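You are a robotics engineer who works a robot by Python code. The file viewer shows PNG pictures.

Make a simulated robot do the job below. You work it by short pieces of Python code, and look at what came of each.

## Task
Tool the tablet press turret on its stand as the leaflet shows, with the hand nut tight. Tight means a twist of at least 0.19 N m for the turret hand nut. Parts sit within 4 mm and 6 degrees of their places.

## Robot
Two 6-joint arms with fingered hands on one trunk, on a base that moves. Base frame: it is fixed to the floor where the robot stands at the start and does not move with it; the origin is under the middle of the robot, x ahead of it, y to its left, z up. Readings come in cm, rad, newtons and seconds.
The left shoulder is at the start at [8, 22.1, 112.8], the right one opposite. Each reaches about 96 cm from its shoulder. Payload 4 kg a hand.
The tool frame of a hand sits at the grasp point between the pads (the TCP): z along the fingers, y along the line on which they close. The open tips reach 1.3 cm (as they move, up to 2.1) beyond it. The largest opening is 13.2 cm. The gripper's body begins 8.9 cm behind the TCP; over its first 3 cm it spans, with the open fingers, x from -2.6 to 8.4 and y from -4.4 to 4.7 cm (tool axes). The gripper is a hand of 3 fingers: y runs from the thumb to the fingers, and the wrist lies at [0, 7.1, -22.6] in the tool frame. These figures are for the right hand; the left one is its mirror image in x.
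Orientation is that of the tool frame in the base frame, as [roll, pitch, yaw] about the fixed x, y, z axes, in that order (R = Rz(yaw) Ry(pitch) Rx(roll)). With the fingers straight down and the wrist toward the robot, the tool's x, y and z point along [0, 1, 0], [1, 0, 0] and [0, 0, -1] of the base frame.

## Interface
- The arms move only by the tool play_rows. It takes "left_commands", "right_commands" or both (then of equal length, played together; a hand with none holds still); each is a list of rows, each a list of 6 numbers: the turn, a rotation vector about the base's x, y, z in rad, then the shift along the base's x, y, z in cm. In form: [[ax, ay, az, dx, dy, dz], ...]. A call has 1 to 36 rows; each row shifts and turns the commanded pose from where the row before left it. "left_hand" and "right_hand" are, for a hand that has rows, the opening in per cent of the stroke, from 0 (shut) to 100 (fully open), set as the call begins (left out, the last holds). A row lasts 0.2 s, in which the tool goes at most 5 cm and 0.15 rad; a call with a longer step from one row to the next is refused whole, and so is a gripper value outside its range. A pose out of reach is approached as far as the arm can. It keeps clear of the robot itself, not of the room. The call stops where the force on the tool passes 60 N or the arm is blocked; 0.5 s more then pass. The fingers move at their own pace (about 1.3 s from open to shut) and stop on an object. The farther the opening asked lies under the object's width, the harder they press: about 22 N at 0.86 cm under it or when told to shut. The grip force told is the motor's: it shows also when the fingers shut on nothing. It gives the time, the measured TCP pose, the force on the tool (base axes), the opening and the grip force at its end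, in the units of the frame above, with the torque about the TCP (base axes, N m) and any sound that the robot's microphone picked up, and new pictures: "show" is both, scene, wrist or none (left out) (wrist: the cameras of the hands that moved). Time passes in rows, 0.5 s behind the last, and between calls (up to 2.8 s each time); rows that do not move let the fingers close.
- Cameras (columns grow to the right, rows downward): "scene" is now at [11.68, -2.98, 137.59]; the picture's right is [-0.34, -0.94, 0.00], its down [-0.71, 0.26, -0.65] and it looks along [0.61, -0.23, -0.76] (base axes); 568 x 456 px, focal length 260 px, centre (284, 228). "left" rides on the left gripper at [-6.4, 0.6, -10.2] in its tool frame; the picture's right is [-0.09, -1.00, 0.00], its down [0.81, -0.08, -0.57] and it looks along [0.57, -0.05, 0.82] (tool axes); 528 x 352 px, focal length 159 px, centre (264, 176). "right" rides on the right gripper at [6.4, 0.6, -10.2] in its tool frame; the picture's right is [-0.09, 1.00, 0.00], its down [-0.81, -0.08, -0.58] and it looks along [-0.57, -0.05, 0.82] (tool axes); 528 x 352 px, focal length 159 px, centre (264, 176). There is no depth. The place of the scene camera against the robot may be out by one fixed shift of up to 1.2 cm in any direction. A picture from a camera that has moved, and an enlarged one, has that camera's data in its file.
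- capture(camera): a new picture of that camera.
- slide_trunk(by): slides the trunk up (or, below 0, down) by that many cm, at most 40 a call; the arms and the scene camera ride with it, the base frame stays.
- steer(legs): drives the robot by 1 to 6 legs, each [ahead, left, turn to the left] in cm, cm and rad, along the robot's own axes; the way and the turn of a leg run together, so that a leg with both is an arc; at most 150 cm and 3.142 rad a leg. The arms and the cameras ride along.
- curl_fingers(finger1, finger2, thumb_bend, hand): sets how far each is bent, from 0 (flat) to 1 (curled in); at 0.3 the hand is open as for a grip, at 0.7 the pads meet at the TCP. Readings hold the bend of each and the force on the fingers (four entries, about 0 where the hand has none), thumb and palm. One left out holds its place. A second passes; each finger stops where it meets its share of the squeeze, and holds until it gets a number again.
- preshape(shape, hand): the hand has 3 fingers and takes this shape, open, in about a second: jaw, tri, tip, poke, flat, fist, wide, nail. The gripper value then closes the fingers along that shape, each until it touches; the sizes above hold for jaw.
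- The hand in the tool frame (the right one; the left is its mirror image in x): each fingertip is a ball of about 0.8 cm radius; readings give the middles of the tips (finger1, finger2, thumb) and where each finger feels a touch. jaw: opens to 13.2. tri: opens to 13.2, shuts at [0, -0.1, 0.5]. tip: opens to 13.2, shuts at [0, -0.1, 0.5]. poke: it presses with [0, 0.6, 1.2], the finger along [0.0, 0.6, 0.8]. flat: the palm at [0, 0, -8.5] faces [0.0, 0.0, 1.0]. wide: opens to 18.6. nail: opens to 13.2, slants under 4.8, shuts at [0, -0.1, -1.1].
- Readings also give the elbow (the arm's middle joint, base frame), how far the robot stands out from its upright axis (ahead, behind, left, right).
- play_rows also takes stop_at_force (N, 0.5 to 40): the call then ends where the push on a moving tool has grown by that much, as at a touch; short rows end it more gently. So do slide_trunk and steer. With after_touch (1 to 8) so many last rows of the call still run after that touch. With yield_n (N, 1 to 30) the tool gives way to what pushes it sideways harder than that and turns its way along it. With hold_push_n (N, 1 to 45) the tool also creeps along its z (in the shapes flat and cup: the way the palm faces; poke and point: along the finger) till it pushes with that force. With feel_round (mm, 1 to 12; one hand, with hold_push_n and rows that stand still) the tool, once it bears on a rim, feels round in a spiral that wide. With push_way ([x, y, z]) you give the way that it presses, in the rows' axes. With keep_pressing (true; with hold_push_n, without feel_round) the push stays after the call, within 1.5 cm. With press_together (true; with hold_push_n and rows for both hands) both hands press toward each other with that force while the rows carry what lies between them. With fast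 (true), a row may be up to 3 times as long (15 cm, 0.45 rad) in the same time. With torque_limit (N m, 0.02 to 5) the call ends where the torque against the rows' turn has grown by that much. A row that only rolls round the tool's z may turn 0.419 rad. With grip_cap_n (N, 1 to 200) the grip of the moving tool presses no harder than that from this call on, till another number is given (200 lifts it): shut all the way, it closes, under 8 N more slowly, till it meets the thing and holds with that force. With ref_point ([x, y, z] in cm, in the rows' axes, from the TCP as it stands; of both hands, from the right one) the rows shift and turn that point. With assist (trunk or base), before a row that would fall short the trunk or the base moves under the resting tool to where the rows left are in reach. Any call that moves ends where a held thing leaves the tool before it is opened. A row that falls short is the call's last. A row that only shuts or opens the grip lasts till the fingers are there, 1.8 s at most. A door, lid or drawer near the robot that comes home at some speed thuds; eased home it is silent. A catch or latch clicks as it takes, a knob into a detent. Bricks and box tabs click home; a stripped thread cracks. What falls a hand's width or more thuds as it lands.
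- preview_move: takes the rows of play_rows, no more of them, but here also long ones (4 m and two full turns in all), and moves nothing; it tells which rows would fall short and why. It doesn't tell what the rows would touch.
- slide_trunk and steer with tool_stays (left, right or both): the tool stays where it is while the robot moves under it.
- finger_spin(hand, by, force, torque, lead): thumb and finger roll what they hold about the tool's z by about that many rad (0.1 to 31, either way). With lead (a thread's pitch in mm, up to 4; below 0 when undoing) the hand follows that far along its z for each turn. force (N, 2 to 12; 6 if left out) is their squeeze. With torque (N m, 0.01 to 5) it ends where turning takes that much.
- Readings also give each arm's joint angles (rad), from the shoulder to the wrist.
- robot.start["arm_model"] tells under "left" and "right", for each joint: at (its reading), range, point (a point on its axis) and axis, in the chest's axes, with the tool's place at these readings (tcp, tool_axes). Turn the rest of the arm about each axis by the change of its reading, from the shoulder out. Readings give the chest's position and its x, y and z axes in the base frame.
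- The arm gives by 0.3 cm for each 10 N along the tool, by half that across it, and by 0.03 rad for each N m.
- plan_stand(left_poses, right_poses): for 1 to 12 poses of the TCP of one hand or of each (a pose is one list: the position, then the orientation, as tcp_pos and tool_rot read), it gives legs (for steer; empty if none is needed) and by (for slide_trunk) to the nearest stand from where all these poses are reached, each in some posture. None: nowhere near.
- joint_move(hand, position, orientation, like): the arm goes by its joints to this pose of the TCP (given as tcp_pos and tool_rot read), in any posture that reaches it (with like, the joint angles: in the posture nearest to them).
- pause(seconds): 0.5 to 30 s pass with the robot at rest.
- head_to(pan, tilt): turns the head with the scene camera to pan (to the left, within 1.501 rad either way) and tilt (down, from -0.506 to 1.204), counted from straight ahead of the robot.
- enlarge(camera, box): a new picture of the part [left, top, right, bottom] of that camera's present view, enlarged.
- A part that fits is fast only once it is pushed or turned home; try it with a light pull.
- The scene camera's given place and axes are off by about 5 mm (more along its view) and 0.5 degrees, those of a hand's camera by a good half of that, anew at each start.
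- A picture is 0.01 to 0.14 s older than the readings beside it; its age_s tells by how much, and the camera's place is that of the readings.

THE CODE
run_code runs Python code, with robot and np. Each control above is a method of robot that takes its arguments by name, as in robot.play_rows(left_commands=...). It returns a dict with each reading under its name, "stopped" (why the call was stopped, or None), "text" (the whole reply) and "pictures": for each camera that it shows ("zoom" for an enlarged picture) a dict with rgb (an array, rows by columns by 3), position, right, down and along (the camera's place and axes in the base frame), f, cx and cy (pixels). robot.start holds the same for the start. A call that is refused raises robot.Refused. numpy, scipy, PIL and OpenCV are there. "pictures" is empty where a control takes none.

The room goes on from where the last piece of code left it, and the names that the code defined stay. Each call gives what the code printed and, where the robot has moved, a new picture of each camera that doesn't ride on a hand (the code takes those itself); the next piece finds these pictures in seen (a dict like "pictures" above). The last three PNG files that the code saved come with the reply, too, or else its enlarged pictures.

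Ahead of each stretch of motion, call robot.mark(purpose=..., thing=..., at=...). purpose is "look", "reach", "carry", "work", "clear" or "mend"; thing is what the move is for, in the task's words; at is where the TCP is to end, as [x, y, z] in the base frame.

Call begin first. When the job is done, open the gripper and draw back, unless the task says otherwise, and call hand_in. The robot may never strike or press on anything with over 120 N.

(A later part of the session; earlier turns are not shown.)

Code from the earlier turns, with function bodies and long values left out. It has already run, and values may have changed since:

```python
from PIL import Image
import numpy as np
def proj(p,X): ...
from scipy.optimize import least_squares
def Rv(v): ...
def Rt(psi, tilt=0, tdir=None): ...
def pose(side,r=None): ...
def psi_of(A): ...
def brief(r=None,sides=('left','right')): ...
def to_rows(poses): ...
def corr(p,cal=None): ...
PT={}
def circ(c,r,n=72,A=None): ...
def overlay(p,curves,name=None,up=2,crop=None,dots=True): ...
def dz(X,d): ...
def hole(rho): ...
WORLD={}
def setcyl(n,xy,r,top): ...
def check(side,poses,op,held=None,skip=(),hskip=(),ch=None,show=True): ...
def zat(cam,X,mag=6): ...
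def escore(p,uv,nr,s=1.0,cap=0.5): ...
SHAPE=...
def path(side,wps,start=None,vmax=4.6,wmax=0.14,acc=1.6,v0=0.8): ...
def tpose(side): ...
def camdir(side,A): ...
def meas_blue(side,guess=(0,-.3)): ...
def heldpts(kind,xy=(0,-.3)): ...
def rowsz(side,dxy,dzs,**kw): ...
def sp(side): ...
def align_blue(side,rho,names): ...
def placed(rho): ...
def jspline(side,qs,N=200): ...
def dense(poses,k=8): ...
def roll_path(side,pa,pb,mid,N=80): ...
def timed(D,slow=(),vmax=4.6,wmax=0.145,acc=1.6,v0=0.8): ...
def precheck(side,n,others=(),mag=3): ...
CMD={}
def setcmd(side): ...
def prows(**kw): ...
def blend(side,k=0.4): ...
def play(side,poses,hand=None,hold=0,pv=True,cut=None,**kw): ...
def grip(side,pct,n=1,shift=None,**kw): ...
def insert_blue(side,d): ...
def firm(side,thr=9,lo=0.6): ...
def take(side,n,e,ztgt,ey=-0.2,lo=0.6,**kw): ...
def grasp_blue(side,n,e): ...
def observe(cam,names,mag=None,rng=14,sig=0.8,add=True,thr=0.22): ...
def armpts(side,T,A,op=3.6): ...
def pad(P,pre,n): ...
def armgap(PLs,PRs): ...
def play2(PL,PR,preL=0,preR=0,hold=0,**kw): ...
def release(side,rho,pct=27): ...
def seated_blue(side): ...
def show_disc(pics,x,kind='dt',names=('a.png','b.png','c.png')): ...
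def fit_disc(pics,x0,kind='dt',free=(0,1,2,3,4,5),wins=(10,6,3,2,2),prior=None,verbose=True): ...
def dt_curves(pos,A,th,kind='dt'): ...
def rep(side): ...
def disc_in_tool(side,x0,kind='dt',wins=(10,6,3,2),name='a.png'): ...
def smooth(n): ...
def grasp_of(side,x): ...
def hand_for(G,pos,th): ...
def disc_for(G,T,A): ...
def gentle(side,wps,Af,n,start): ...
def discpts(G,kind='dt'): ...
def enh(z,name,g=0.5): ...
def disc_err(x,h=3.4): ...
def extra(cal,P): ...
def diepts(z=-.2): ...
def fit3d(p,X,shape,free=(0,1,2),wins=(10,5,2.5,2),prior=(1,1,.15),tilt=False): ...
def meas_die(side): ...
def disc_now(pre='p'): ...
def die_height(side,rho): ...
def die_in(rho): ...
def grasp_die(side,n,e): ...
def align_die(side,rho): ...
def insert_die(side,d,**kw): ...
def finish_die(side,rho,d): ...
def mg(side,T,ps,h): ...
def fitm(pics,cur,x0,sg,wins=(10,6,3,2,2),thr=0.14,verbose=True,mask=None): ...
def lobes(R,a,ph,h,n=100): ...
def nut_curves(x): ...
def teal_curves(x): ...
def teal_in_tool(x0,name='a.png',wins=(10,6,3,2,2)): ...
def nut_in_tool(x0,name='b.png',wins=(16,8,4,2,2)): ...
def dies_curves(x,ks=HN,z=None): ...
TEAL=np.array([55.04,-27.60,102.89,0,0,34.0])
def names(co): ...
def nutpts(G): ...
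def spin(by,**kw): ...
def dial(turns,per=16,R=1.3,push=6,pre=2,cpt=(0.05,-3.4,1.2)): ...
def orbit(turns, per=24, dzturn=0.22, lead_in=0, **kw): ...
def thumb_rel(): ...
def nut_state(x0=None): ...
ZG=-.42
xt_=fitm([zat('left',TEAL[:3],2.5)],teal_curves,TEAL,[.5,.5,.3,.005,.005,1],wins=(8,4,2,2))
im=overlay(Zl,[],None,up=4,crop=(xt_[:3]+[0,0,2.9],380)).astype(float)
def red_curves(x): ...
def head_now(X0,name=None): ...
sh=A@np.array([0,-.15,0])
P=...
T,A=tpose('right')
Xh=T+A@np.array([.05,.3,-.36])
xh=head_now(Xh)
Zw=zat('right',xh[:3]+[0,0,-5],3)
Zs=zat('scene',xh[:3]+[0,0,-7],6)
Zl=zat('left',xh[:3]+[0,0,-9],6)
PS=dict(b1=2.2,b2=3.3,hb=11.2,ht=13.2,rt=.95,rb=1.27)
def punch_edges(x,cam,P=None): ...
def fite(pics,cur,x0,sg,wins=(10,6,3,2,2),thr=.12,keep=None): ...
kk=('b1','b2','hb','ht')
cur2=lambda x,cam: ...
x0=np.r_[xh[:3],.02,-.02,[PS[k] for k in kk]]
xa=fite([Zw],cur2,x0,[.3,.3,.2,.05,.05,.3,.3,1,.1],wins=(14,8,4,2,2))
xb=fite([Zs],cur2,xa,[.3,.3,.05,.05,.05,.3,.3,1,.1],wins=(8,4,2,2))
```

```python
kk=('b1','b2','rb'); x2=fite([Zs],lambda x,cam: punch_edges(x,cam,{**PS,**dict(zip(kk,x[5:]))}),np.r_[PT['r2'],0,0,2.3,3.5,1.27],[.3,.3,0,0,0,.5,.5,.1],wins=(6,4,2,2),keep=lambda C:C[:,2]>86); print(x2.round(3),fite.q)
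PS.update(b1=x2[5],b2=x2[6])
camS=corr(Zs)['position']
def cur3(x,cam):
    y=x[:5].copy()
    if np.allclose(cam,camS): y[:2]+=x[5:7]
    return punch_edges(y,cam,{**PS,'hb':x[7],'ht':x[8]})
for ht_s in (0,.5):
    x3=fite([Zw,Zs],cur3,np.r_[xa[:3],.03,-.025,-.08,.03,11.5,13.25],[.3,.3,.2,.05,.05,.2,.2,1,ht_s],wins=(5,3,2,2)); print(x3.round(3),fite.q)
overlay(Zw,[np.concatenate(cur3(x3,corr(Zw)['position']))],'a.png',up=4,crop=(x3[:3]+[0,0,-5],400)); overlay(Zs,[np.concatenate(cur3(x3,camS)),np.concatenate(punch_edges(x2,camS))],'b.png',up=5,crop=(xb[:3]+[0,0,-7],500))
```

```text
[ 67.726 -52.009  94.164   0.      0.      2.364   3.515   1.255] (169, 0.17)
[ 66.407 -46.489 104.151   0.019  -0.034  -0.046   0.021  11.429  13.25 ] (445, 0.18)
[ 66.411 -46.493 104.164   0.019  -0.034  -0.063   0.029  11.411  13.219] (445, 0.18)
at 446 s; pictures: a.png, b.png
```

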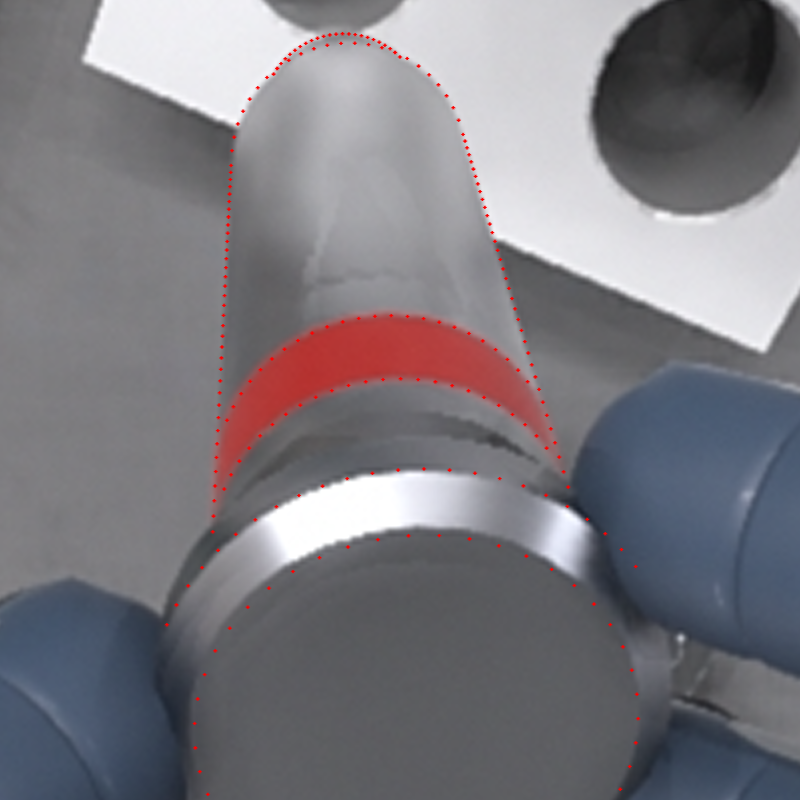

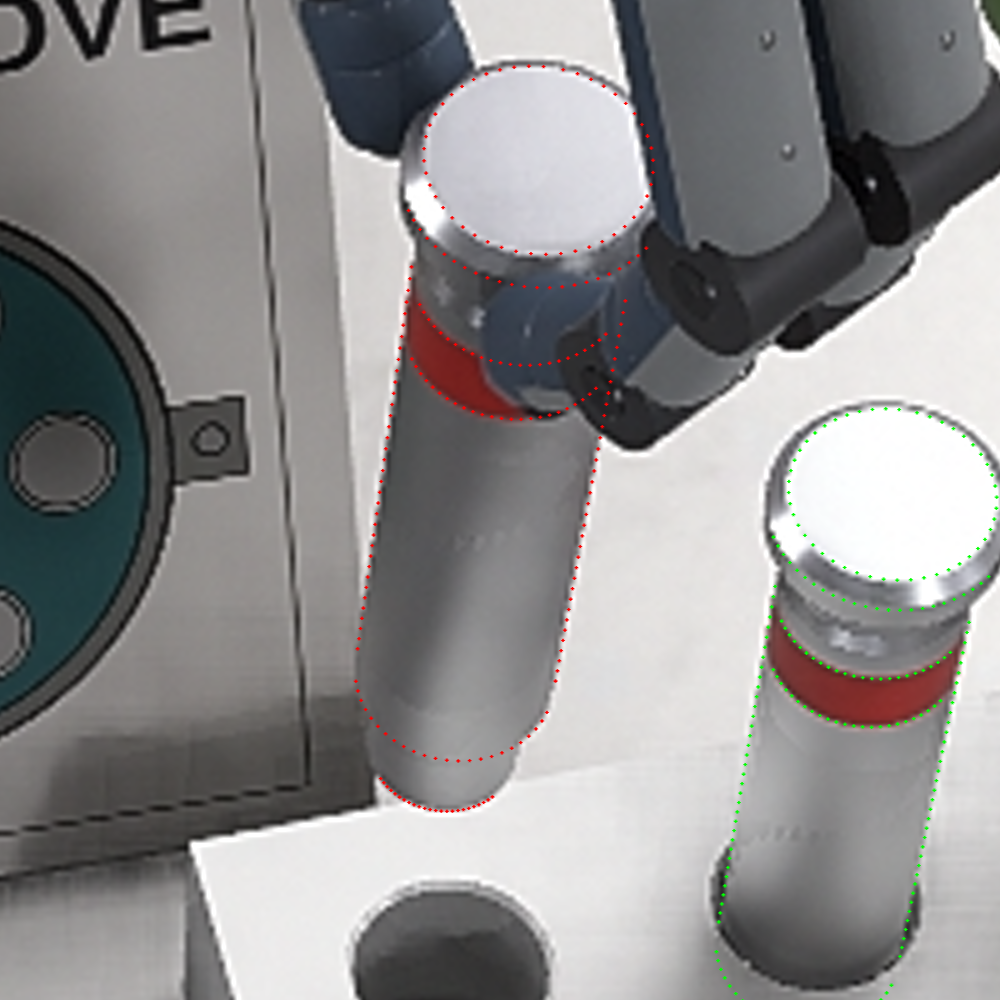

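```python
PS.update(hb=11.42,ht=13.23,rb=1.26); LP=13.34
def thole(rho,x=None):
    x=TEAL if x is None else x; a=np.radians(x[5]+(rho-34)); return x[:3]+Rv([x[3],x[4],0])@np.array([5.8*np.cos(a),5.8*np.sin(a),0])
def pgrasp(x):
    T,A=tpose('right'); n=Rv([x[3],x[4],0])[:,2]; return A.T@(x[:3]-T),A.T@n
def phand(Gp,top,psi):
    A=Rt(psi); n=A@Gp[1]; A=Rv(np.cross(n,[0,0,1]))@A; return np.asarray(top,float)-A@Gp[0],A
def ppose(Gp):
    T,A=tpose('right'); n=A@Gp[1]; ax=np.cross([0,0,1],n); return np.r_[T+A@Gp[0],ax[:2]]
def ppts(Gp): return np.array([[*(Gp[0]-Gp[1]*h),r_] for h,r_ in [(1,1.6)]+[(h,1.27) for h in np.arange(2.5,11.5,1)]+[(12.35,1.0)]])
def carry_path(wps,Tf,Af,start,vmax=4.2,slow=1.0):
    P=gentle('right',list(wps)+[[*Tf,0]],Af,120,start); L=np.linalg.norm(to_rows(P)[:,3:],axis=1); keep=[0]+[i+1 for i in range(len(L)) if L[i]>1e-3]
    return timed([P[i] for i in keep],vmax=vmax,acc=1.1,v0=.6)
GP=pgrasp(x3[:5]); print(GP)
Tf,Af=phand(GP,thole(94)+[0,0,.9+LP],232); print(Tf,Af[:,2])
P=carry_path([[65.8,-43.5,112,219],[63.8,-37,117,229],[62,-28.5,117.6,234],[59,-22.6,117.3,233]],Tf,Af,CMD['right'])
check('right',P,2.5,held=ppts(GP)); print(armgap([CMD['left']]*len(P),P)); print(np.linalg.norm(to_rows(P)[:,3:],axis=1).round(1))
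Ts,As=phand(GP,thole(94)*[1,1,0]+[0,0,108.24],232); check('right',[(Ts,As)],2.5); check('right',[(Ts+As@[0,.2,0],As)],3.5)
```

```text
(array([ 0.09981933,  0.39279013, -0.47875396]), array([-0.00714461,  0.0357632 , -0.99933475]))
[ 54.78516151 -21.45469303 116.63823308] [-0.02764193 -0.02377785 -0.99933505]
right n 13 margin 0.12@12 jump 0.10 [('h:teal', 0.88, 12), ('h:nut', 2.27, 11), ('h:tealhub', 2.52, 11), ('h:r2', 2.79, 0), ('h:hex', 3.28, 11), ('h:thread', 3.82, 11)]
(np.float64(5.820465383117351), 12)
[1.2 2.3 3.3 4.  4.1 4.  4.1 4.1 4.  3.1 2.1 1. ]
right n 1 margin 0.17@0 jump 0.00 [('nut', 0.46, 0), ('tealhub', 1.6, 0), ('hex', 2.24, 0), ('thread', 2.27, 0), ('teal', 3.42, 0), ('leaf', 21.08, 0)]
right n 1 margin 0.17@0 jump 0.00 [('nut', 0.12, 0), ('tealhub', 1.37, 0), ('thread', 1.9, 0), ('hex', 1.94, 0), ('teal', 3.41, 0), ('leaf', 21.0, 0)]
at 446 s; pictures: none, as the robot has not moved
```

```python
def punch_align(rho,left=True):
    global GP
    x0=ppose(GP); Zt_=zat('right',thole(rho)*.6+TEAL[:3]*.4+[0,0,2],2.2); xt_=fitm([Zt_],teal_curves,TEAL,[.5,.5,.3,.004,.004,.5],wins=(7,4,2,2),verbose=False)
    Z=zat('right',x0[:3]+[0,0,-5],3); x=fite([Z],punch_edges,x0,[.3,.3,.2,.05,.05],wins=(6,3,2,2)); q=fite.q
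    n=Rv([x[3],x[4],0])[:,2]; tip=x[:3]-n*LP; H=thole(rho,xt_); GP=pgrasp(x)
    print('head in tool',GP[0].round(2),'tilt',x[3:5].round(3),q,'teal off',(xt_-TEAL)[[0,1,2,5]].round(2),'| tip-hole',(tip-H).round(2),'top-hole',(x[:3]-H).round(2))
    ims=[overlay(Z,[np.concatenate(punch_edges(x,corr(Z)['position'])),np.concatenate(teal_curves(xt_)[:12])],None)]
    Zs_=zat('scene',thole(rho)+[0,0,3],6); off=TEAL[:3]-xt_[:3]; y=x.copy(); y[:3]+=off
    ims.append(overlay(Zs_,[np.concatenate(punch_edges(y,corr(Zs_)['position'])),np.concatenate(teal_curves(TEAL)[:12])],None,up=2,crop=(thole(rho)+[0,0,3],352)))
    Image.fromarray(np.concatenate(ims,1)).save('a.png')
    if left:
        Zl_=zat('left',thole(rho)+[0,0,2.5],4); overlay(Zl_,[np.concatenate(punch_edges(y,corr(Zl_)['position'])),np.concatenate(teal_curves(TEAL)[:12])],'b.png')
    return x,tip,H
play('right',P); rep('right')
x,tip,H=punch_align(94)
```

```text
meas-cmd [-0.16  0.01 -0.02] [ 0.001 -0.003  0.003]
t 450.1 stopped None chest [3.38, -29.32, 152.75]
  right [ 54.75 -21.43 116.68] psi 232.1 z [-0.025 -0.023 -0.999] F [-0.1, 0.5, -5.4] M [0.02, 0.0, -0.02] open 2.38 grip 22.2 q [-0.555, 0.408, 0.0, 1.885, 0.216, -1.656, 2.885]
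   F [-0.1, 0.5, -5.4] M [0.02, 0.0, -0.02] grip 22.2 open 2.38 ff [11.2, 9.1, 0.0, 0.1, 18.9, 0.0] 
   tips [[1.16, 2.08, 0.48], [-1.25, 1.95, 0.54], [0.01, -1.78, 0.41]] touch [[0.85, 1.66, 0.52], [-0.84, 1.47, 0.45], [0.07, -1.32, 0.39]] bend [0.62, 0.64, 0.64]
head in tool [ 0.17  0.34 -0.57] tilt [0.001 0.009] (239, 0.19) teal off [-0.02 -0.01 -0.1   0.11] | tip-hole [-0.15  0.03  1.1 ] top-hole [-0.04  0.02 14.44]
at 450 s; pictures: scene, a.png, b.png
```

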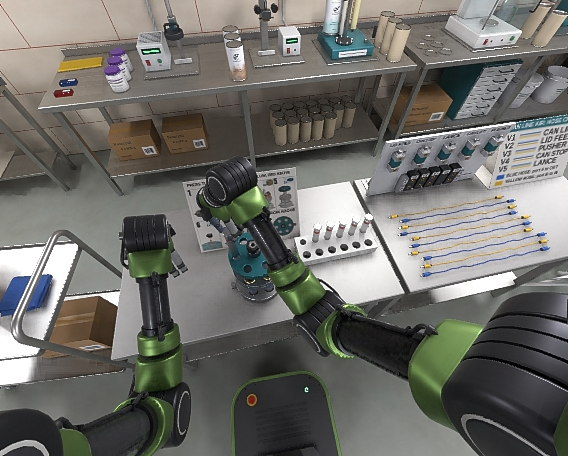

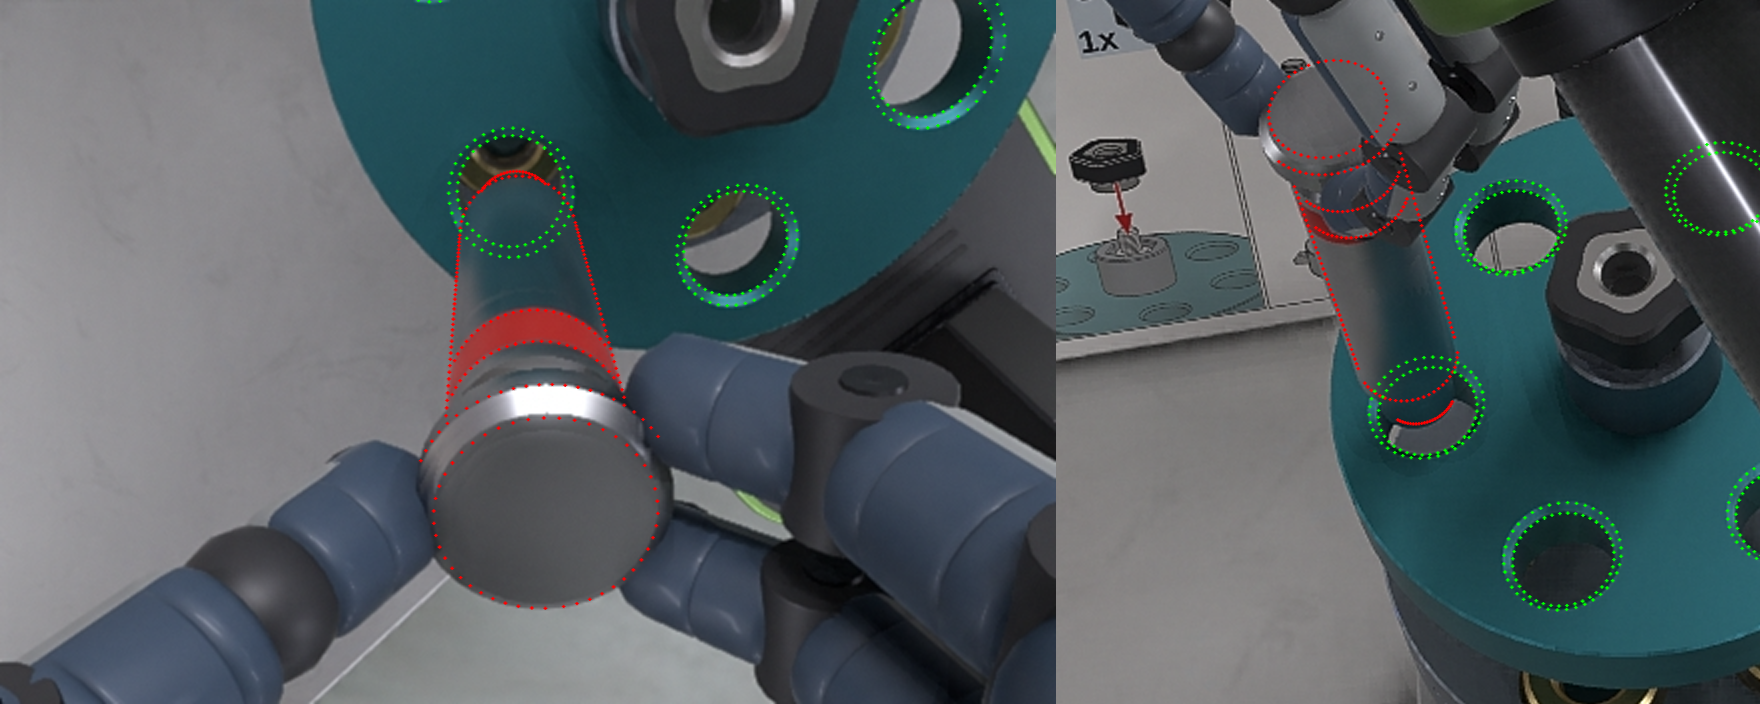

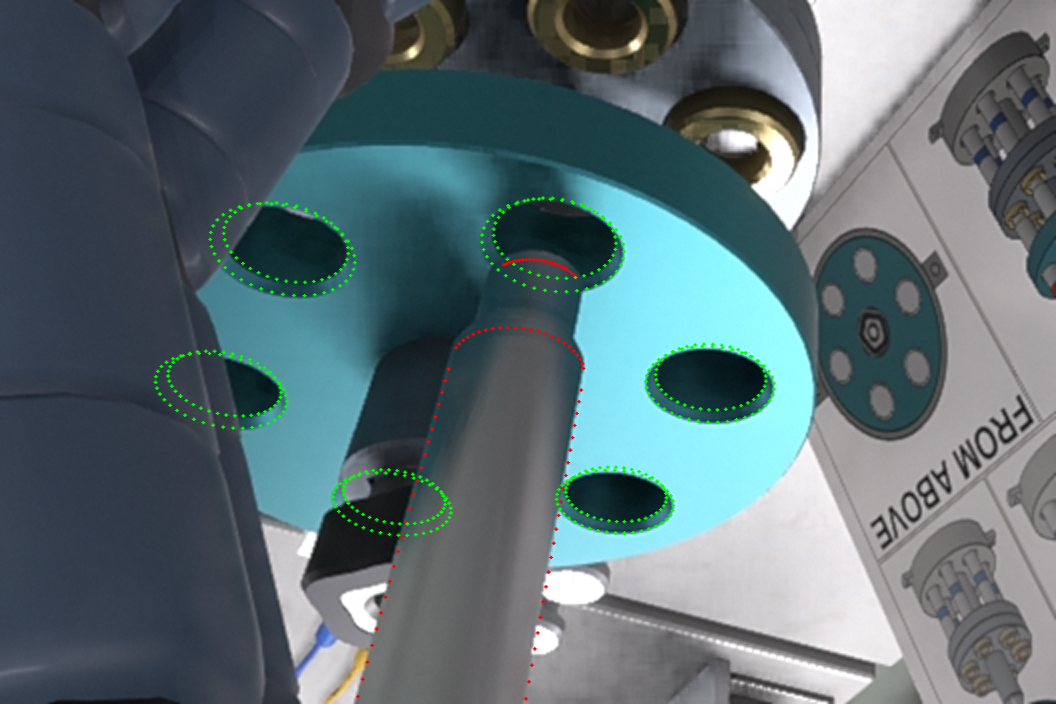

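```python
def punch_insert(x,tip,H,**kw):
    T,A=tpose('right'); w=np.array([-x[3],-x[4],0]); w=w if np.linalg.norm(w)>.004 else w*0
    sh=(H-tip)*[1,1,0]-np.cross(w,tip-T); h0=tip[2]-H[2]; tot=h0+(102.89-94.9)
    steps=[.25,.4]; d0=.65
    def upto(d,v):
        nonlocal d0
        n=max(1,int(np.ceil((d-d0)/v-1e-6))); steps.extend([(d-d0)/n]*n); d0=d
    upto(h0+1.35,.48); upto(h0+2.15,.3); upto(tot-1.15,.5); upto(tot-.35,.27); upto(tot+.4,.15)
    rows=[[0,0,0,0,0,-s] for s in steps]
    for k,f in ((0,.6),(1,.4)): rows[k]=[*(w*f),*(sh*f+[0,0,-steps[k]])]
    r=prows(right_commands=[list(map(float,v)) for v in rows],stop_at_force=4,yield_n=1.5,**kw); brief(sides=['right']); rep('right'); print('  rows',len(rows),'went down %.2f of %.2f'%(T[2]-tpose('right')[0][2],tot),r.get('sound'))
    return r
def punch_height(rho,x0=None,name='a.png'):
    x0=ppose(GP) if x0 is None else x0
    Zt_=zat('right',thole(rho)*.6+TEAL[:3]*.4+[0,0,2],1.6); xt_=fitm([Zt_],teal_curves,TEAL,[.5,.5,.3,.004,.004,.5],wins=(7,4,2,2),verbose=False)
    Z=zat('right',x0[:3]+[0,0,-2],3); x=fite([Z],punch_edges,x0,[.3,.3,.3,.02,.02],wins=(8,4,2,2),keep=lambda C:C[:,2]>103.3); H=thole(rho,xt_)
    T,A=tpose('right'); print('top-hole',(x[:3]-H).round(2),'tilt',x[3:].round(3),'head in tool',(A.T@(x[:3]-T)).round(2),fite.q)
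    C=np.concatenate(punch_edges(x,corr(Z)['position'])); overlay(Zt_,[C[C[:,2]>103],np.concatenate(teal_curves(xt_)[:12])],name); return x,x[2]-H[2]
r=punch_insert(x,tip,H); x,h=punch_height(94)
Zl=zat('left',dz(thole(94),-4),5); overlay(Zl,[],'b.png')
```

```text
t 455.6 stopped stopped in row 26 (right hand): the force on the tool changed by as much as was asked; the commanded pose now lies on the row's line, as far along as the tool got chest [3.35, -29.33, 152.75]
  right [ 54.74 -21.55 107.76] psi 232.1 z [-0.019 -0.025 -1.   ] F [0.3, -0.2, -2.4] M [0.0, 0.0, 0.02] open 2.38 grip 21.7 q [-0.553, 0.295, 0.0, 1.766, 0.215, -1.426, 2.831]
   F [0.3, -0.2, -2.4] M [0.0, 0.0, 0.02] grip 21.7 open 2.38 ff [11.4, 10.6, 0.1, 0.0, 19.8, 0.1] 
   tips [[1.22, 2.2, 0.46], [-1.25, 1.95, 0.54], [-0.01, -1.76, 0.3]] touch [[0.97, 1.69, 0.51], [-0.79, 1.53, 0.41], [0.12, -1.2, 0.3]] bend [0.62, 0.63, 0.64]
  rows 27 went down 8.72 of 9.09 None
top-hole [ 0.06 -0.19  5.69] tilt [0.006 0.001] head in tool [ 0.23  0.37 -0.67] (140, 0.19)
at 456 s; pictures: scene, a.png, b.png
```

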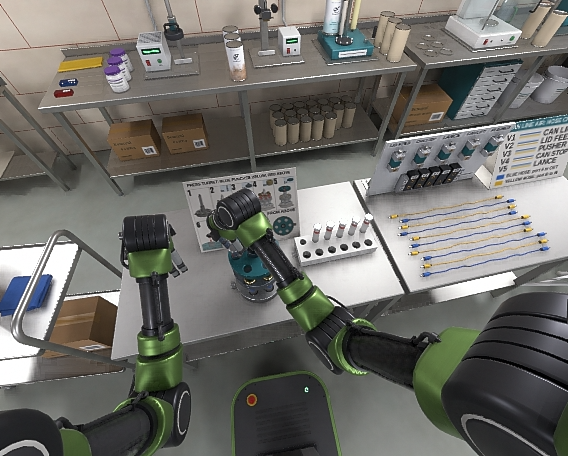

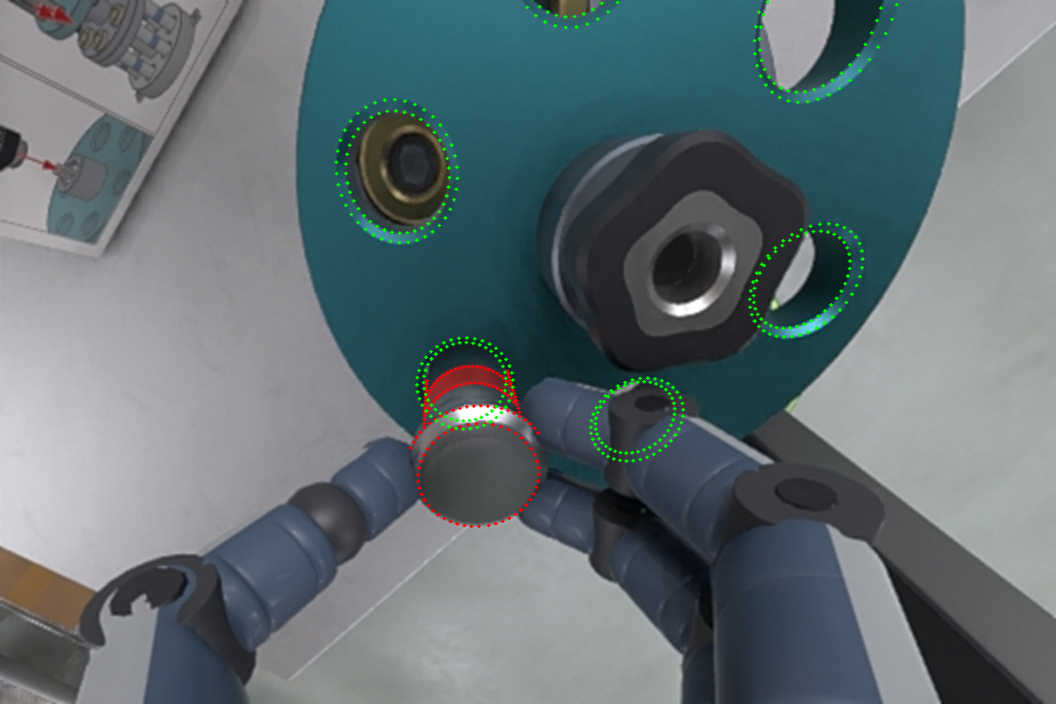

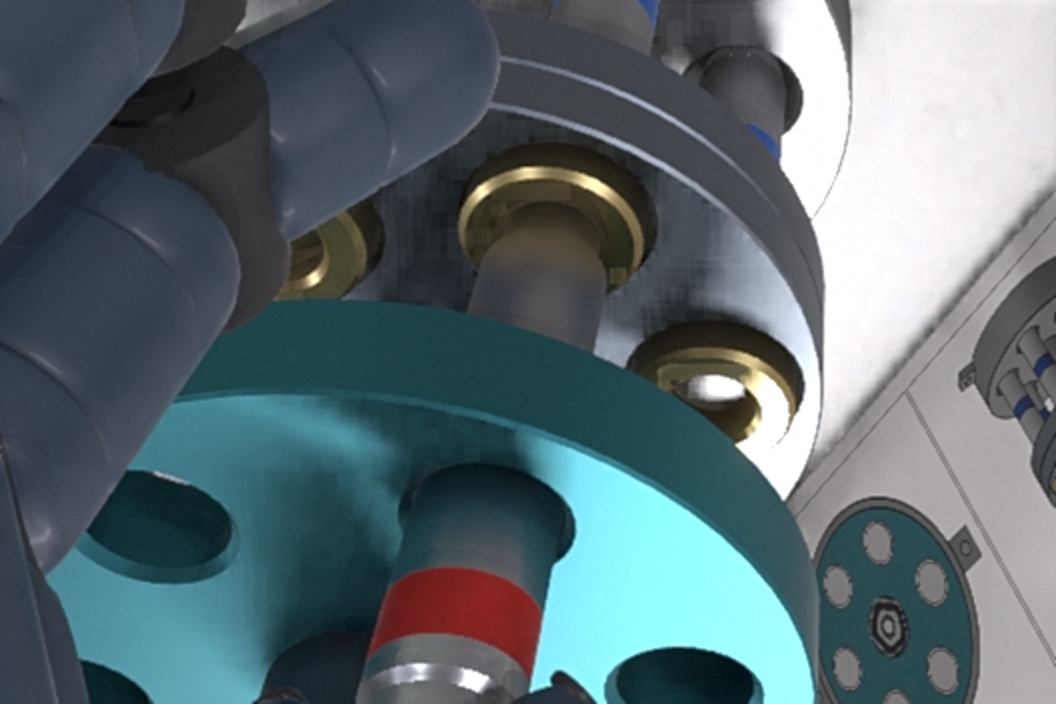

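```python
def punch_height(rho,name='a.png',h0=5.4):
    Zt_=zat('right',thole(rho)*.6+TEAL[:3]*.4+[0,0,2],1.6); xt_=fitm([Zt_],teal_curves,TEAL,[.5,.5,.3,.004,.004,.5],wins=(7,4,2,2),verbose=False); H=thole(rho,xt_)
    Z=zat('right',H+[0,0,3.5],3); pc=corr(Z); best=[]
    for h in np.arange(h0-.6,h0+1.6,.05):
        Cs=punch_edges(np.r_[H+[0,0,h],0,0],pc['position'])[:4]; uvs=[proj(pc,C) for C in Cs]; g_=np.concatenate([np.gradient(u,axis=0) for u in uvs]); uv=np.concatenate(uvs); nr=np.c_[g_[:,1],-g_[:,0]]; nr/=np.linalg.norm(nr,axis=1,keepdims=True)
        best.append((escore(Z,uv[None]+np.arange(-1.5,1.6,.5)[:,None,None]*nr[None],nr[None],1.2).max(0).mean(),h))
    h=max(best)[1]; x=np.r_[H+[0,0,h],0,0]
    T,A=tpose('right'); print('top over plate %.2f (score %.2f)'%(h,max(best)[0]),'head in tool',(A.T@(x[:3]-T)).round(2))
    C=np.concatenate(punch_edges(x,pc['position'])); overlay(Zt_,[C[C[:,2]>103],np.concatenate(teal_curves(xt_)[:12])],name); return x,h
x,h=punch_height(94)
def punch_release(rho):
    robot.mark(purpose="clear", thing="red punch", at=[*thole(rho)[:2],110.5])
    T,A=tpose('right'); r=grip('right',28,n=1,shift=A@np.array([0,.2,.05])); x,h=punch_height(rho); setcyl('R%d'%rho,thole(rho),1.6,102.89+h); return x,h
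if h<5.75: x,h=punch_release(94); rep('right')
Zl=zat('left',dz(thole(94),2.5),4); xt_=fitm([zat('left',TEAL[:3],2.5)],teal_curves,TEAL,[.5,.5,.3,.005,.005,1],wins=(8,4,2,2))
xq=fite([Zl],punch_edges,np.r_[thole(94,xt_)+[0,0,5.4],0,0],[.05,.05,.5,.01,.01],keep=lambda C:C[:,2]>103.3); print('left view',(xq[:3]-thole(94,xt_)).round(2),xq[3:].round(3)); overlay(Zl,[np.concatenate(punch_edges(xq,corr(Zl)['position']))],'b.png')
```

```text
top over plate 5.35 (score 0.47) head in tool [ 0.06  0.24 -0.33]
   meas-cmd [-0.03 -0.07 -0.14] [ 0.001 -0.    -0.   ]
t 456.6 stopped None chest [3.3, -29.39, 152.7]
  right [ 54.75 -21.69 107.7 ] psi 232.0 z [-0.017 -0.025 -1.   ] F [0.1, 0.1, 0.0] M [-0.03, -0.01, 0.01] open 3.73 grip 0.0 q [-0.552, 0.291, 0.0, 1.77, 0.215, -1.424, 2.829]
  tips [[1.16, 2.76, 0.54], [-1.21, 2.59, 0.52], [0.03, -2.66, 0.25]] ff [0.0, 0.0, 0.0, 0.1, 0.0, 0.0]
top over plate 5.55 (score 0.56) head in tool [ 0.03  0.07 -0.58]
   F [0.1, 0.1, 0.0] M [-0.03, -0.01, 0.01] grip 0.0 open 3.73 ff [0.0, 0.0, 0.0, 0.1, 0.0, 0.0] 
   tips [[1.16, 2.76, 0.54], [-1.21, 2.59, 0.52], [0.03, -2.66, 0.25]] touch None bend [0.59, 0.59, 0.58]
fit [ 54.999 -27.653 102.959  -0.002   0.001  33.933] n 454 median 0.25
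left view [-0.04  0.19  5.44] [0.012 0.003]
at 457 s; pictures: scene, a.png, b.png
```

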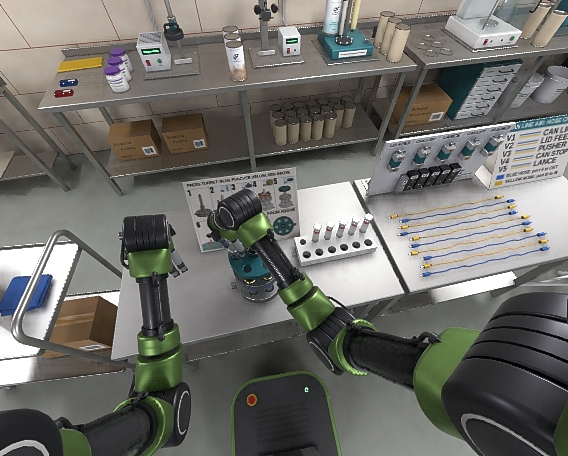

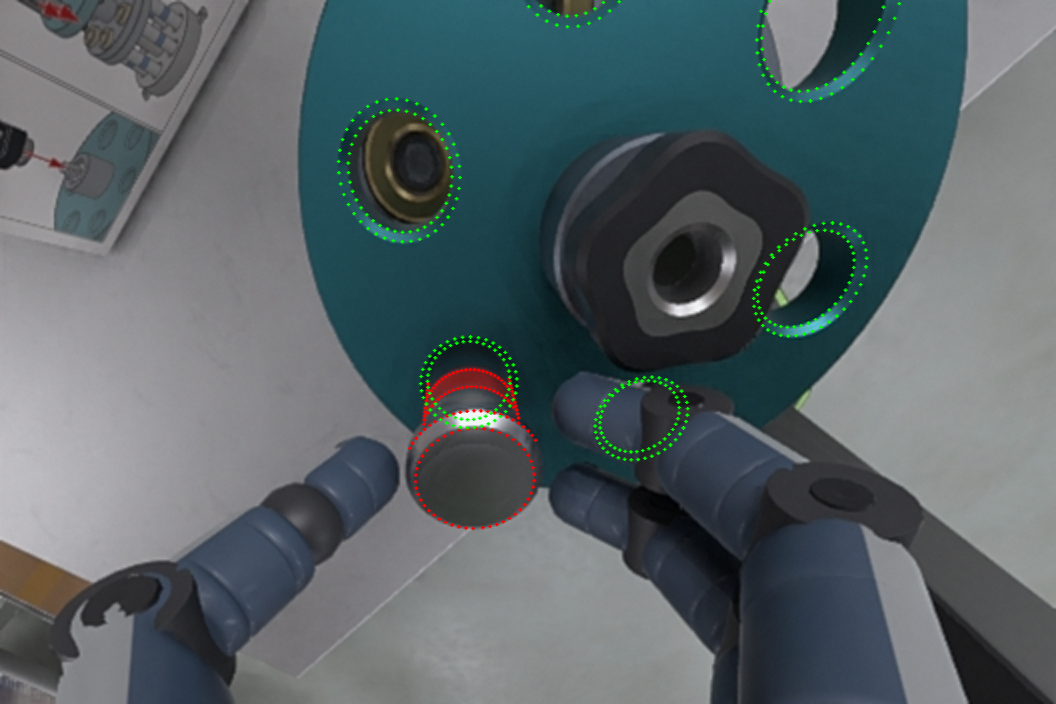

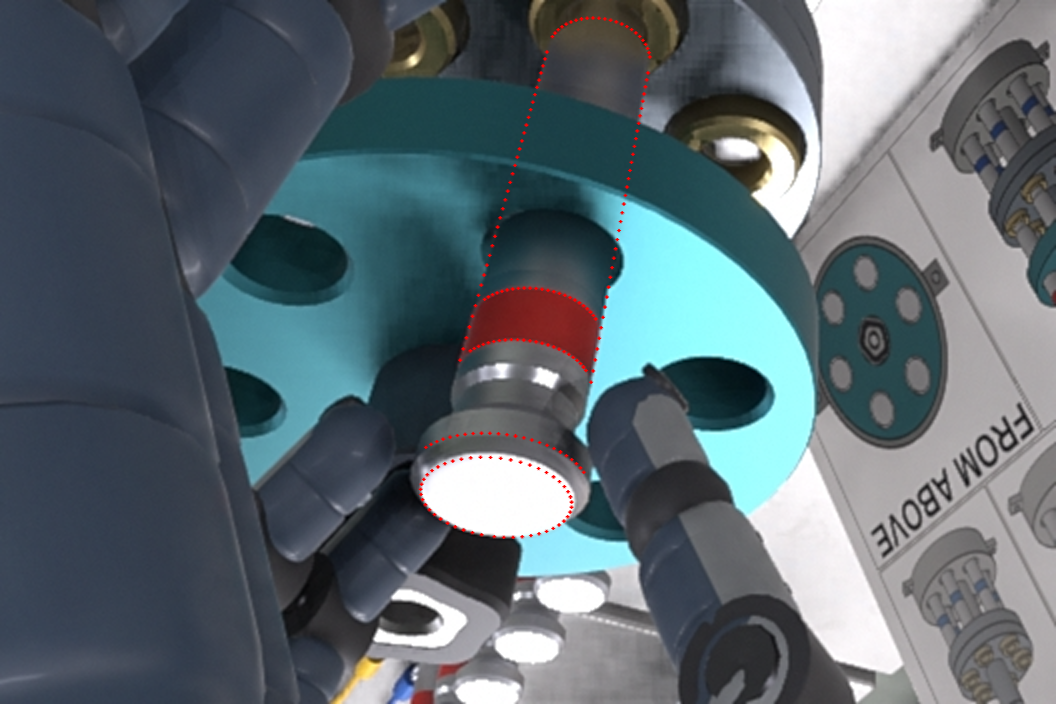

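```python
EY=0.3
def goto_red(n,via,ps=212):
    X=PT[n]; tgt=X-Rt(ps)@np.array([0,EY,ZG]); T,A=CMD['right']; p0=psi_of(A)
    robot.mark(purpose="reach", thing="red punch", at=[*map(float,tgt)])
    W=[[T[0],T[1],110.4,p0,1.5]]+via+[[tgt[0]-.3,tgt[1]+1,101.5,ps+1],[tgt[0],tgt[1],97.2,ps,2.5]]
    P=path('right',W,start=CMD['right']); m,j,b=check('right',P[3:],3.7); assert m>.08 and min(v[0] for v in b.values())>.7
    play('right',P); e=precheck('right',n,mag=3)
    T,A=CMD['right']; dR=A@np.array([e[0],e[1]-EY,e[2]-ZG]); print(dR.round(2)); assert np.hypot(*dR[:2])<.8
    P=path('right',[[*(T+dR*[1,1,.4]),ps,1.0],[*(T+dR),ps,.9]],start=CMD['right']); check('right',P,5.0,skip=(n,))
    play('right',P,hand=38); return precheck('right',n,mag=2.5)
def grasp_red(n,e):
    global GP
    T,A=tpose('right'); ez=e[2]+(pose('right')[0][2]-T[2])*.3
    sh=A@np.array([e[0] if abs(e[0])>.15 else 0,(e[1]-EY) if abs(e[1]-EY)>.15 else 0,(ez-ZG) if abs(ez-ZG)>.13 else 0])
    r=grip('right',0,n=7,shift=sh) if np.abs(sh).max()>0 else grip('right',0,n=4)
    firm('right',thr=9,lo=1.8); WORLD.pop(n,None)
    T,A=tpose('right'); X=T+A@np.array([.03,.33,0]); X[2]=PT[n][2]; Z=zat('right',X+[0,0,-4],3)
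    x=fite([Z],punch_edges,np.r_[X,0,0],[.3,.3,.1,.03,.03],wins=(8,4,2,2),keep=lambda C:C[:,2]>85.3); GP=pgrasp(x); print('head in tool',GP[0].round(2),'axis',GP[1].round(3),fite.q)
    overlay(Z,[np.concatenate(punch_edges(x,corr(Z)['position']))],'b.png'); return x
e=goto_red('r2',[[59.5,-29,110.8,228],[64.5,-42,107.5,219]])
x=grasp_red('r2',e)
```

```text
right n 11 margin 0.19@0 jump 0.09 [('nut', 1.39, 0), ('R94', 1.55, 0), ('r2', 2.05, 10), ('r3', 2.35, 10), ('thread', 2.51, 0), ('tealhub', 3.89, 0)]
   meas-cmd [ 0.2  -0.32 -0.2 ] [-0.001 -0.003  0.003]
t 460.6 stopped None chest [3.35, -29.44, 152.59]
  right [ 68.19 -52.13  96.96] psi 212.2 z [ 0.005 -0.001 -1.   ] F [0.2, -0.3, -0.1] M [0.04, 0.02, -0.01] open 3.58 grip 0.1 q [0.093, 0.353, 0.0, 1.354, 0.44, -1.148, 2.426]
tcp [ 68.17 -52.17  97.  ] r2 in tool [-0.33  0.39  2.84] [[1.16, 2.76, 0.54], [-1.21, 2.59, 0.52], [-0.02, -2.76, 0.41]]
[-0.24  0.23 -3.26]
right n 5 margin 0.57@0 jump 0.02 [('r3', 1.12, 4), ('leaf', 5.25, 4), ('r4', 5.66, 4), ('rack', 8.21, 4), ('r5', 10.47, 4), ('table', 12.25, 4)]
   meas-cmd [-0.02  0.12 -0.17] [-0.    -0.004  0.002]
t 461.8 stopped None chest [3.36, -29.44, 152.59]
  right [ 67.77 -51.76  93.79] psi 212.2 z [ 0.005 -0.001 -1.   ] F [0.6, 0.7, -0.4] M [0.03, 0.0, -0.01] open 4.96 grip 0.1 q [0.087, 0.34, 0.0, 1.279, 0.456, -1.068, 2.389]
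tcp [ 67.79 -51.63  93.7 ] r2 in tool [ 0.28  0.19 -0.47] [[1.25, 3.29, 0.59], [-1.17, 3.29, 0.43], [0.05, -3.45, 0.46]]
   meas-cmd [ 0.01  0.18 -0.05] [-0.    -0.001  0.001]
t 464.0 stopped None chest [3.38, -29.45, 152.59]
  right [ 67.94 -51.85  93.71] psi 212.2 z [ 0.004 -0.001 -1.   ] F [0.3, 0.2, -0.1] M [-0.03, 0.03, -0.01] open 2.38 grip 18.7 q [0.089, 0.346, 0.0, 1.271, 0.457, -1.066, 2.386]
  tips [[1.2, 2.01, 0.49], [-1.25, 1.91, 0.49], [0.01, -1.92, 0.31]] ff [9.5, 7.3, 0.1, 0.0, 16.3, 0.0]
head in tool [ 0.14  0.26 -0.62] axis [ 0.012 -0.002 -1.   ] (168, 0.18)
at 464 s; pictures: scene, a.png, b.png
```

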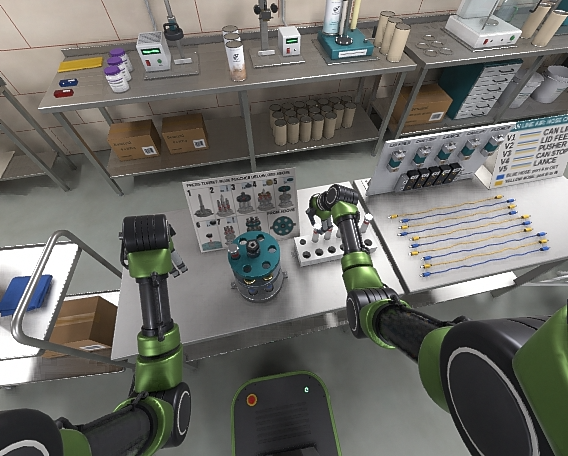

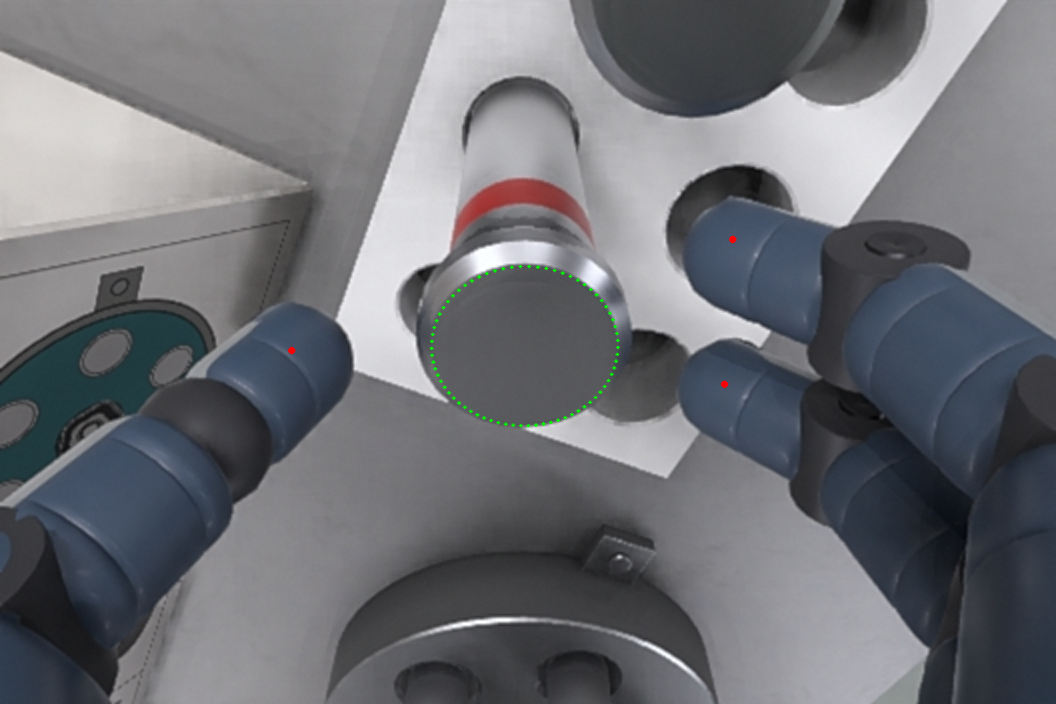

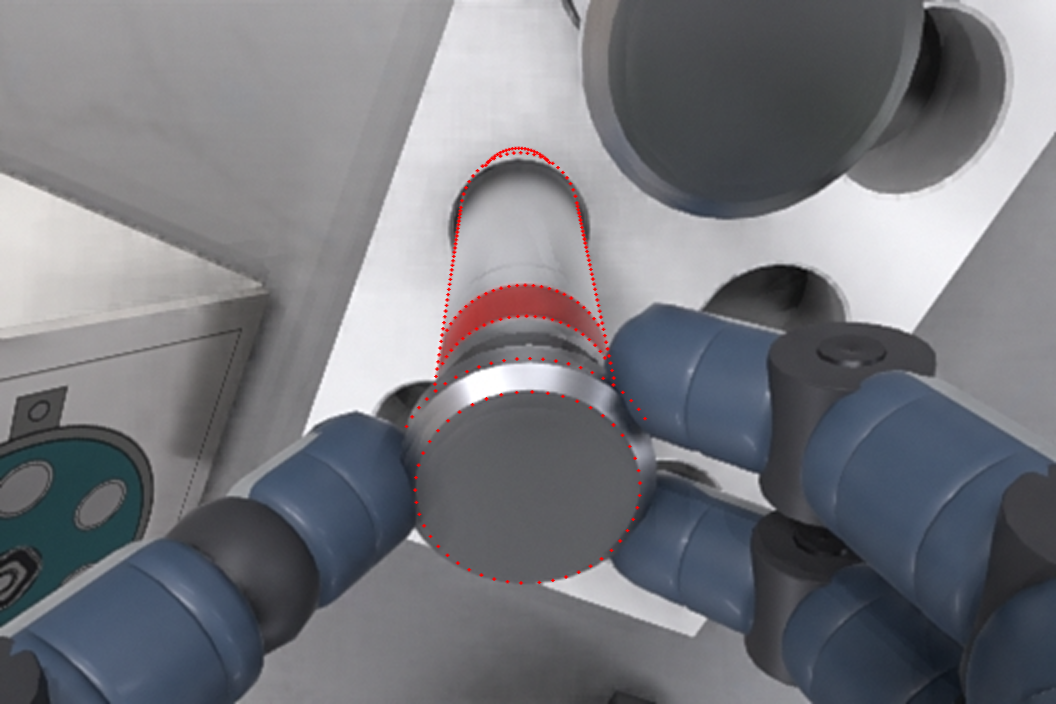

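```python
PS.update(r0=1.32,r1=1.59,h1=.28)
def punch_edges(x,cam,P=None):
    P=P or PS; A=Rv([x[3],x[4],0]); c=A.T@(cam-x[:3]); az=np.arctan2(c[1],c[0]); dist=np.hypot(c[0],c[1])
    def arc(r,h,w,n=24): t=az+np.radians(np.linspace(-w,w,n)); return np.c_[r*np.cos(t),r*np.sin(t),np.full(n,-h)]
    out=[arc(P['r0'],0,175,48),arc(P['r1'],P['h1'],60),arc(P['rb'],P['b1'],60),arc(P['rb'],P['b2'],60),arc(P['rb'],P['hb'],75),arc(P['rt'],P['ht'],50)]
    for s in (1,-1):
        t=az+s*np.arccos(P['rb']/dist); hs=np.linspace(2.5,P['hb']-.3,36); out.append(np.c_[np.full(36,P['rb']*np.cos(t)),np.full(36,P['rb']*np.sin(t)),-hs])
    return [C@A.T+x[:3] for C in out]
Zc=zat('right',x[:3]+[0,0,-4],3); kk=('r0','h1','rb')
xc=fite([Zc],lambda y,cam:punch_edges(y,cam,{**PS,**dict(zip(kk,y[5:]))}),np.r_[x[:2],94.17,x[3:],1.33,.25,1.26],[.3,.3,0,.03,.03,.1,.1,.05],wins=(6,3,2,2),keep=lambda C:C[:,2]>85.3); print(xc.round(3),fite.q)
PS.update(r0=xc[5],h1=xc[6],rb=xc[7]); GP=pgrasp(xc[:5]); print(GP)
def carry_red(rho,ps,via):
    robot.mark(purpose="carry", thing="red punch", at=[*map(float,thole(rho)[:2]),107.8])
    T,A=CMD['right']; p0=psi_of(A); Tf,Af=phand(GP,thole(rho)+[0,0,.9+LP],ps)
    up=[(T+[0,0,h],A) for h in np.linspace(0,4.6,24)]
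    P=gentle('right',[[T[0]-.1,T[1]+.15,T[2]+7,p0+.5]]+list(via)+[[*Tf,0]],Af,140,up[-1]); L=np.linalg.norm(to_rows(P)[:,3:],axis=1); D=up+[P[i+1] for i in range(len(L)) if L[i]>1e-3]
    P=timed(D,slow=[(0,4,.5),(4,23,1.5)],vmax=4.2,acc=1.1,v0=.3)
    m,j,b=check('right',P[6:],2.5,held=ppts(GP)); gp=armgap([CMD['left']]*len(P),P); print(gp,np.linalg.norm(to_rows(P)[:,3:],axis=1).round(1))
    assert m>.08 and min(v[0] for v in b.values())>.7 and gp[0]>3
    play('right',P); rep('right'); return punch_align(rho)
x,tip,H=carry_red(154,244,[[65.3,-48.5,108.5,221],[59,-41.5,115.8,233],[52,-34.3,117.4,241],[49.6,-29,117.2,244]])
```

```text
[ 67.761 -51.928  94.17   -0.003  -0.002   1.357   0.225   1.264] (167, 0.15)
(array([ 0.02850819,  0.25565628, -0.42364392]), array([-0.00082188, -0.00245133, -0.99999666]))
right n 13 margin 0.18@8 jump 0.11 [('h:teal', 0.88, 12), ('h:nut', 2.13, 10), ('h:r3', 2.38, 0), ('h:tealhub', 2.42, 10), ('h:R94', 2.93, 12), ('h:hex', 3.15, 10)]
(np.float64(6.130416733030236), 18) [0.3 0.5 1.2 1.4 1.5 2.3 3.3 4.  4.  4.  4.  4.  4.  4.  3.9 2.9 1.9 0.9]
   meas-cmd [0.2  0.11 0.13] [ 0.003  0.004 -0.001]
t 468.8 stopped None chest [3.28, -29.33, 152.66]
  right [ 50.13 -24.79 116.76] psi 244.0 z [-0.004  0.006 -1.   ] F [-0.4, 0.6, -4.9] M [0.02, 0.01, -0.01] open 2.39 grip 21.9 q [-0.506, 0.283, 0.0, 2.079, 0.384, -1.74, 2.728]
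   F [-0.4, 0.6, -4.9] M [0.02, 0.01, -0.01] grip 21.9 open 2.39 ff [12.2, 9.7, 0.0, 0.0, 20.1, 0.1] 
   tips [[1.2, 2.01, 0.49], [-1.25, 1.91, 0.49], [0.01, -1.92, 0.31]] touch [[0.88, 1.55, 0.54], [-0.82, 1.57, 0.53], [0.07, -1.23, 0.23]] bend [0.63, 0.64, 0.63]
head in tool [ 0.08  0.29 -0.45] tilt [0.025 0.009] (238, 0.17) teal off [0.03 0.03 0.04 0.12] | tip-hole [0.08 0.37 1.02] top-hole [ 0.21  0.03 14.36]
at 469 s; pictures: scene, a.png, b.png
```

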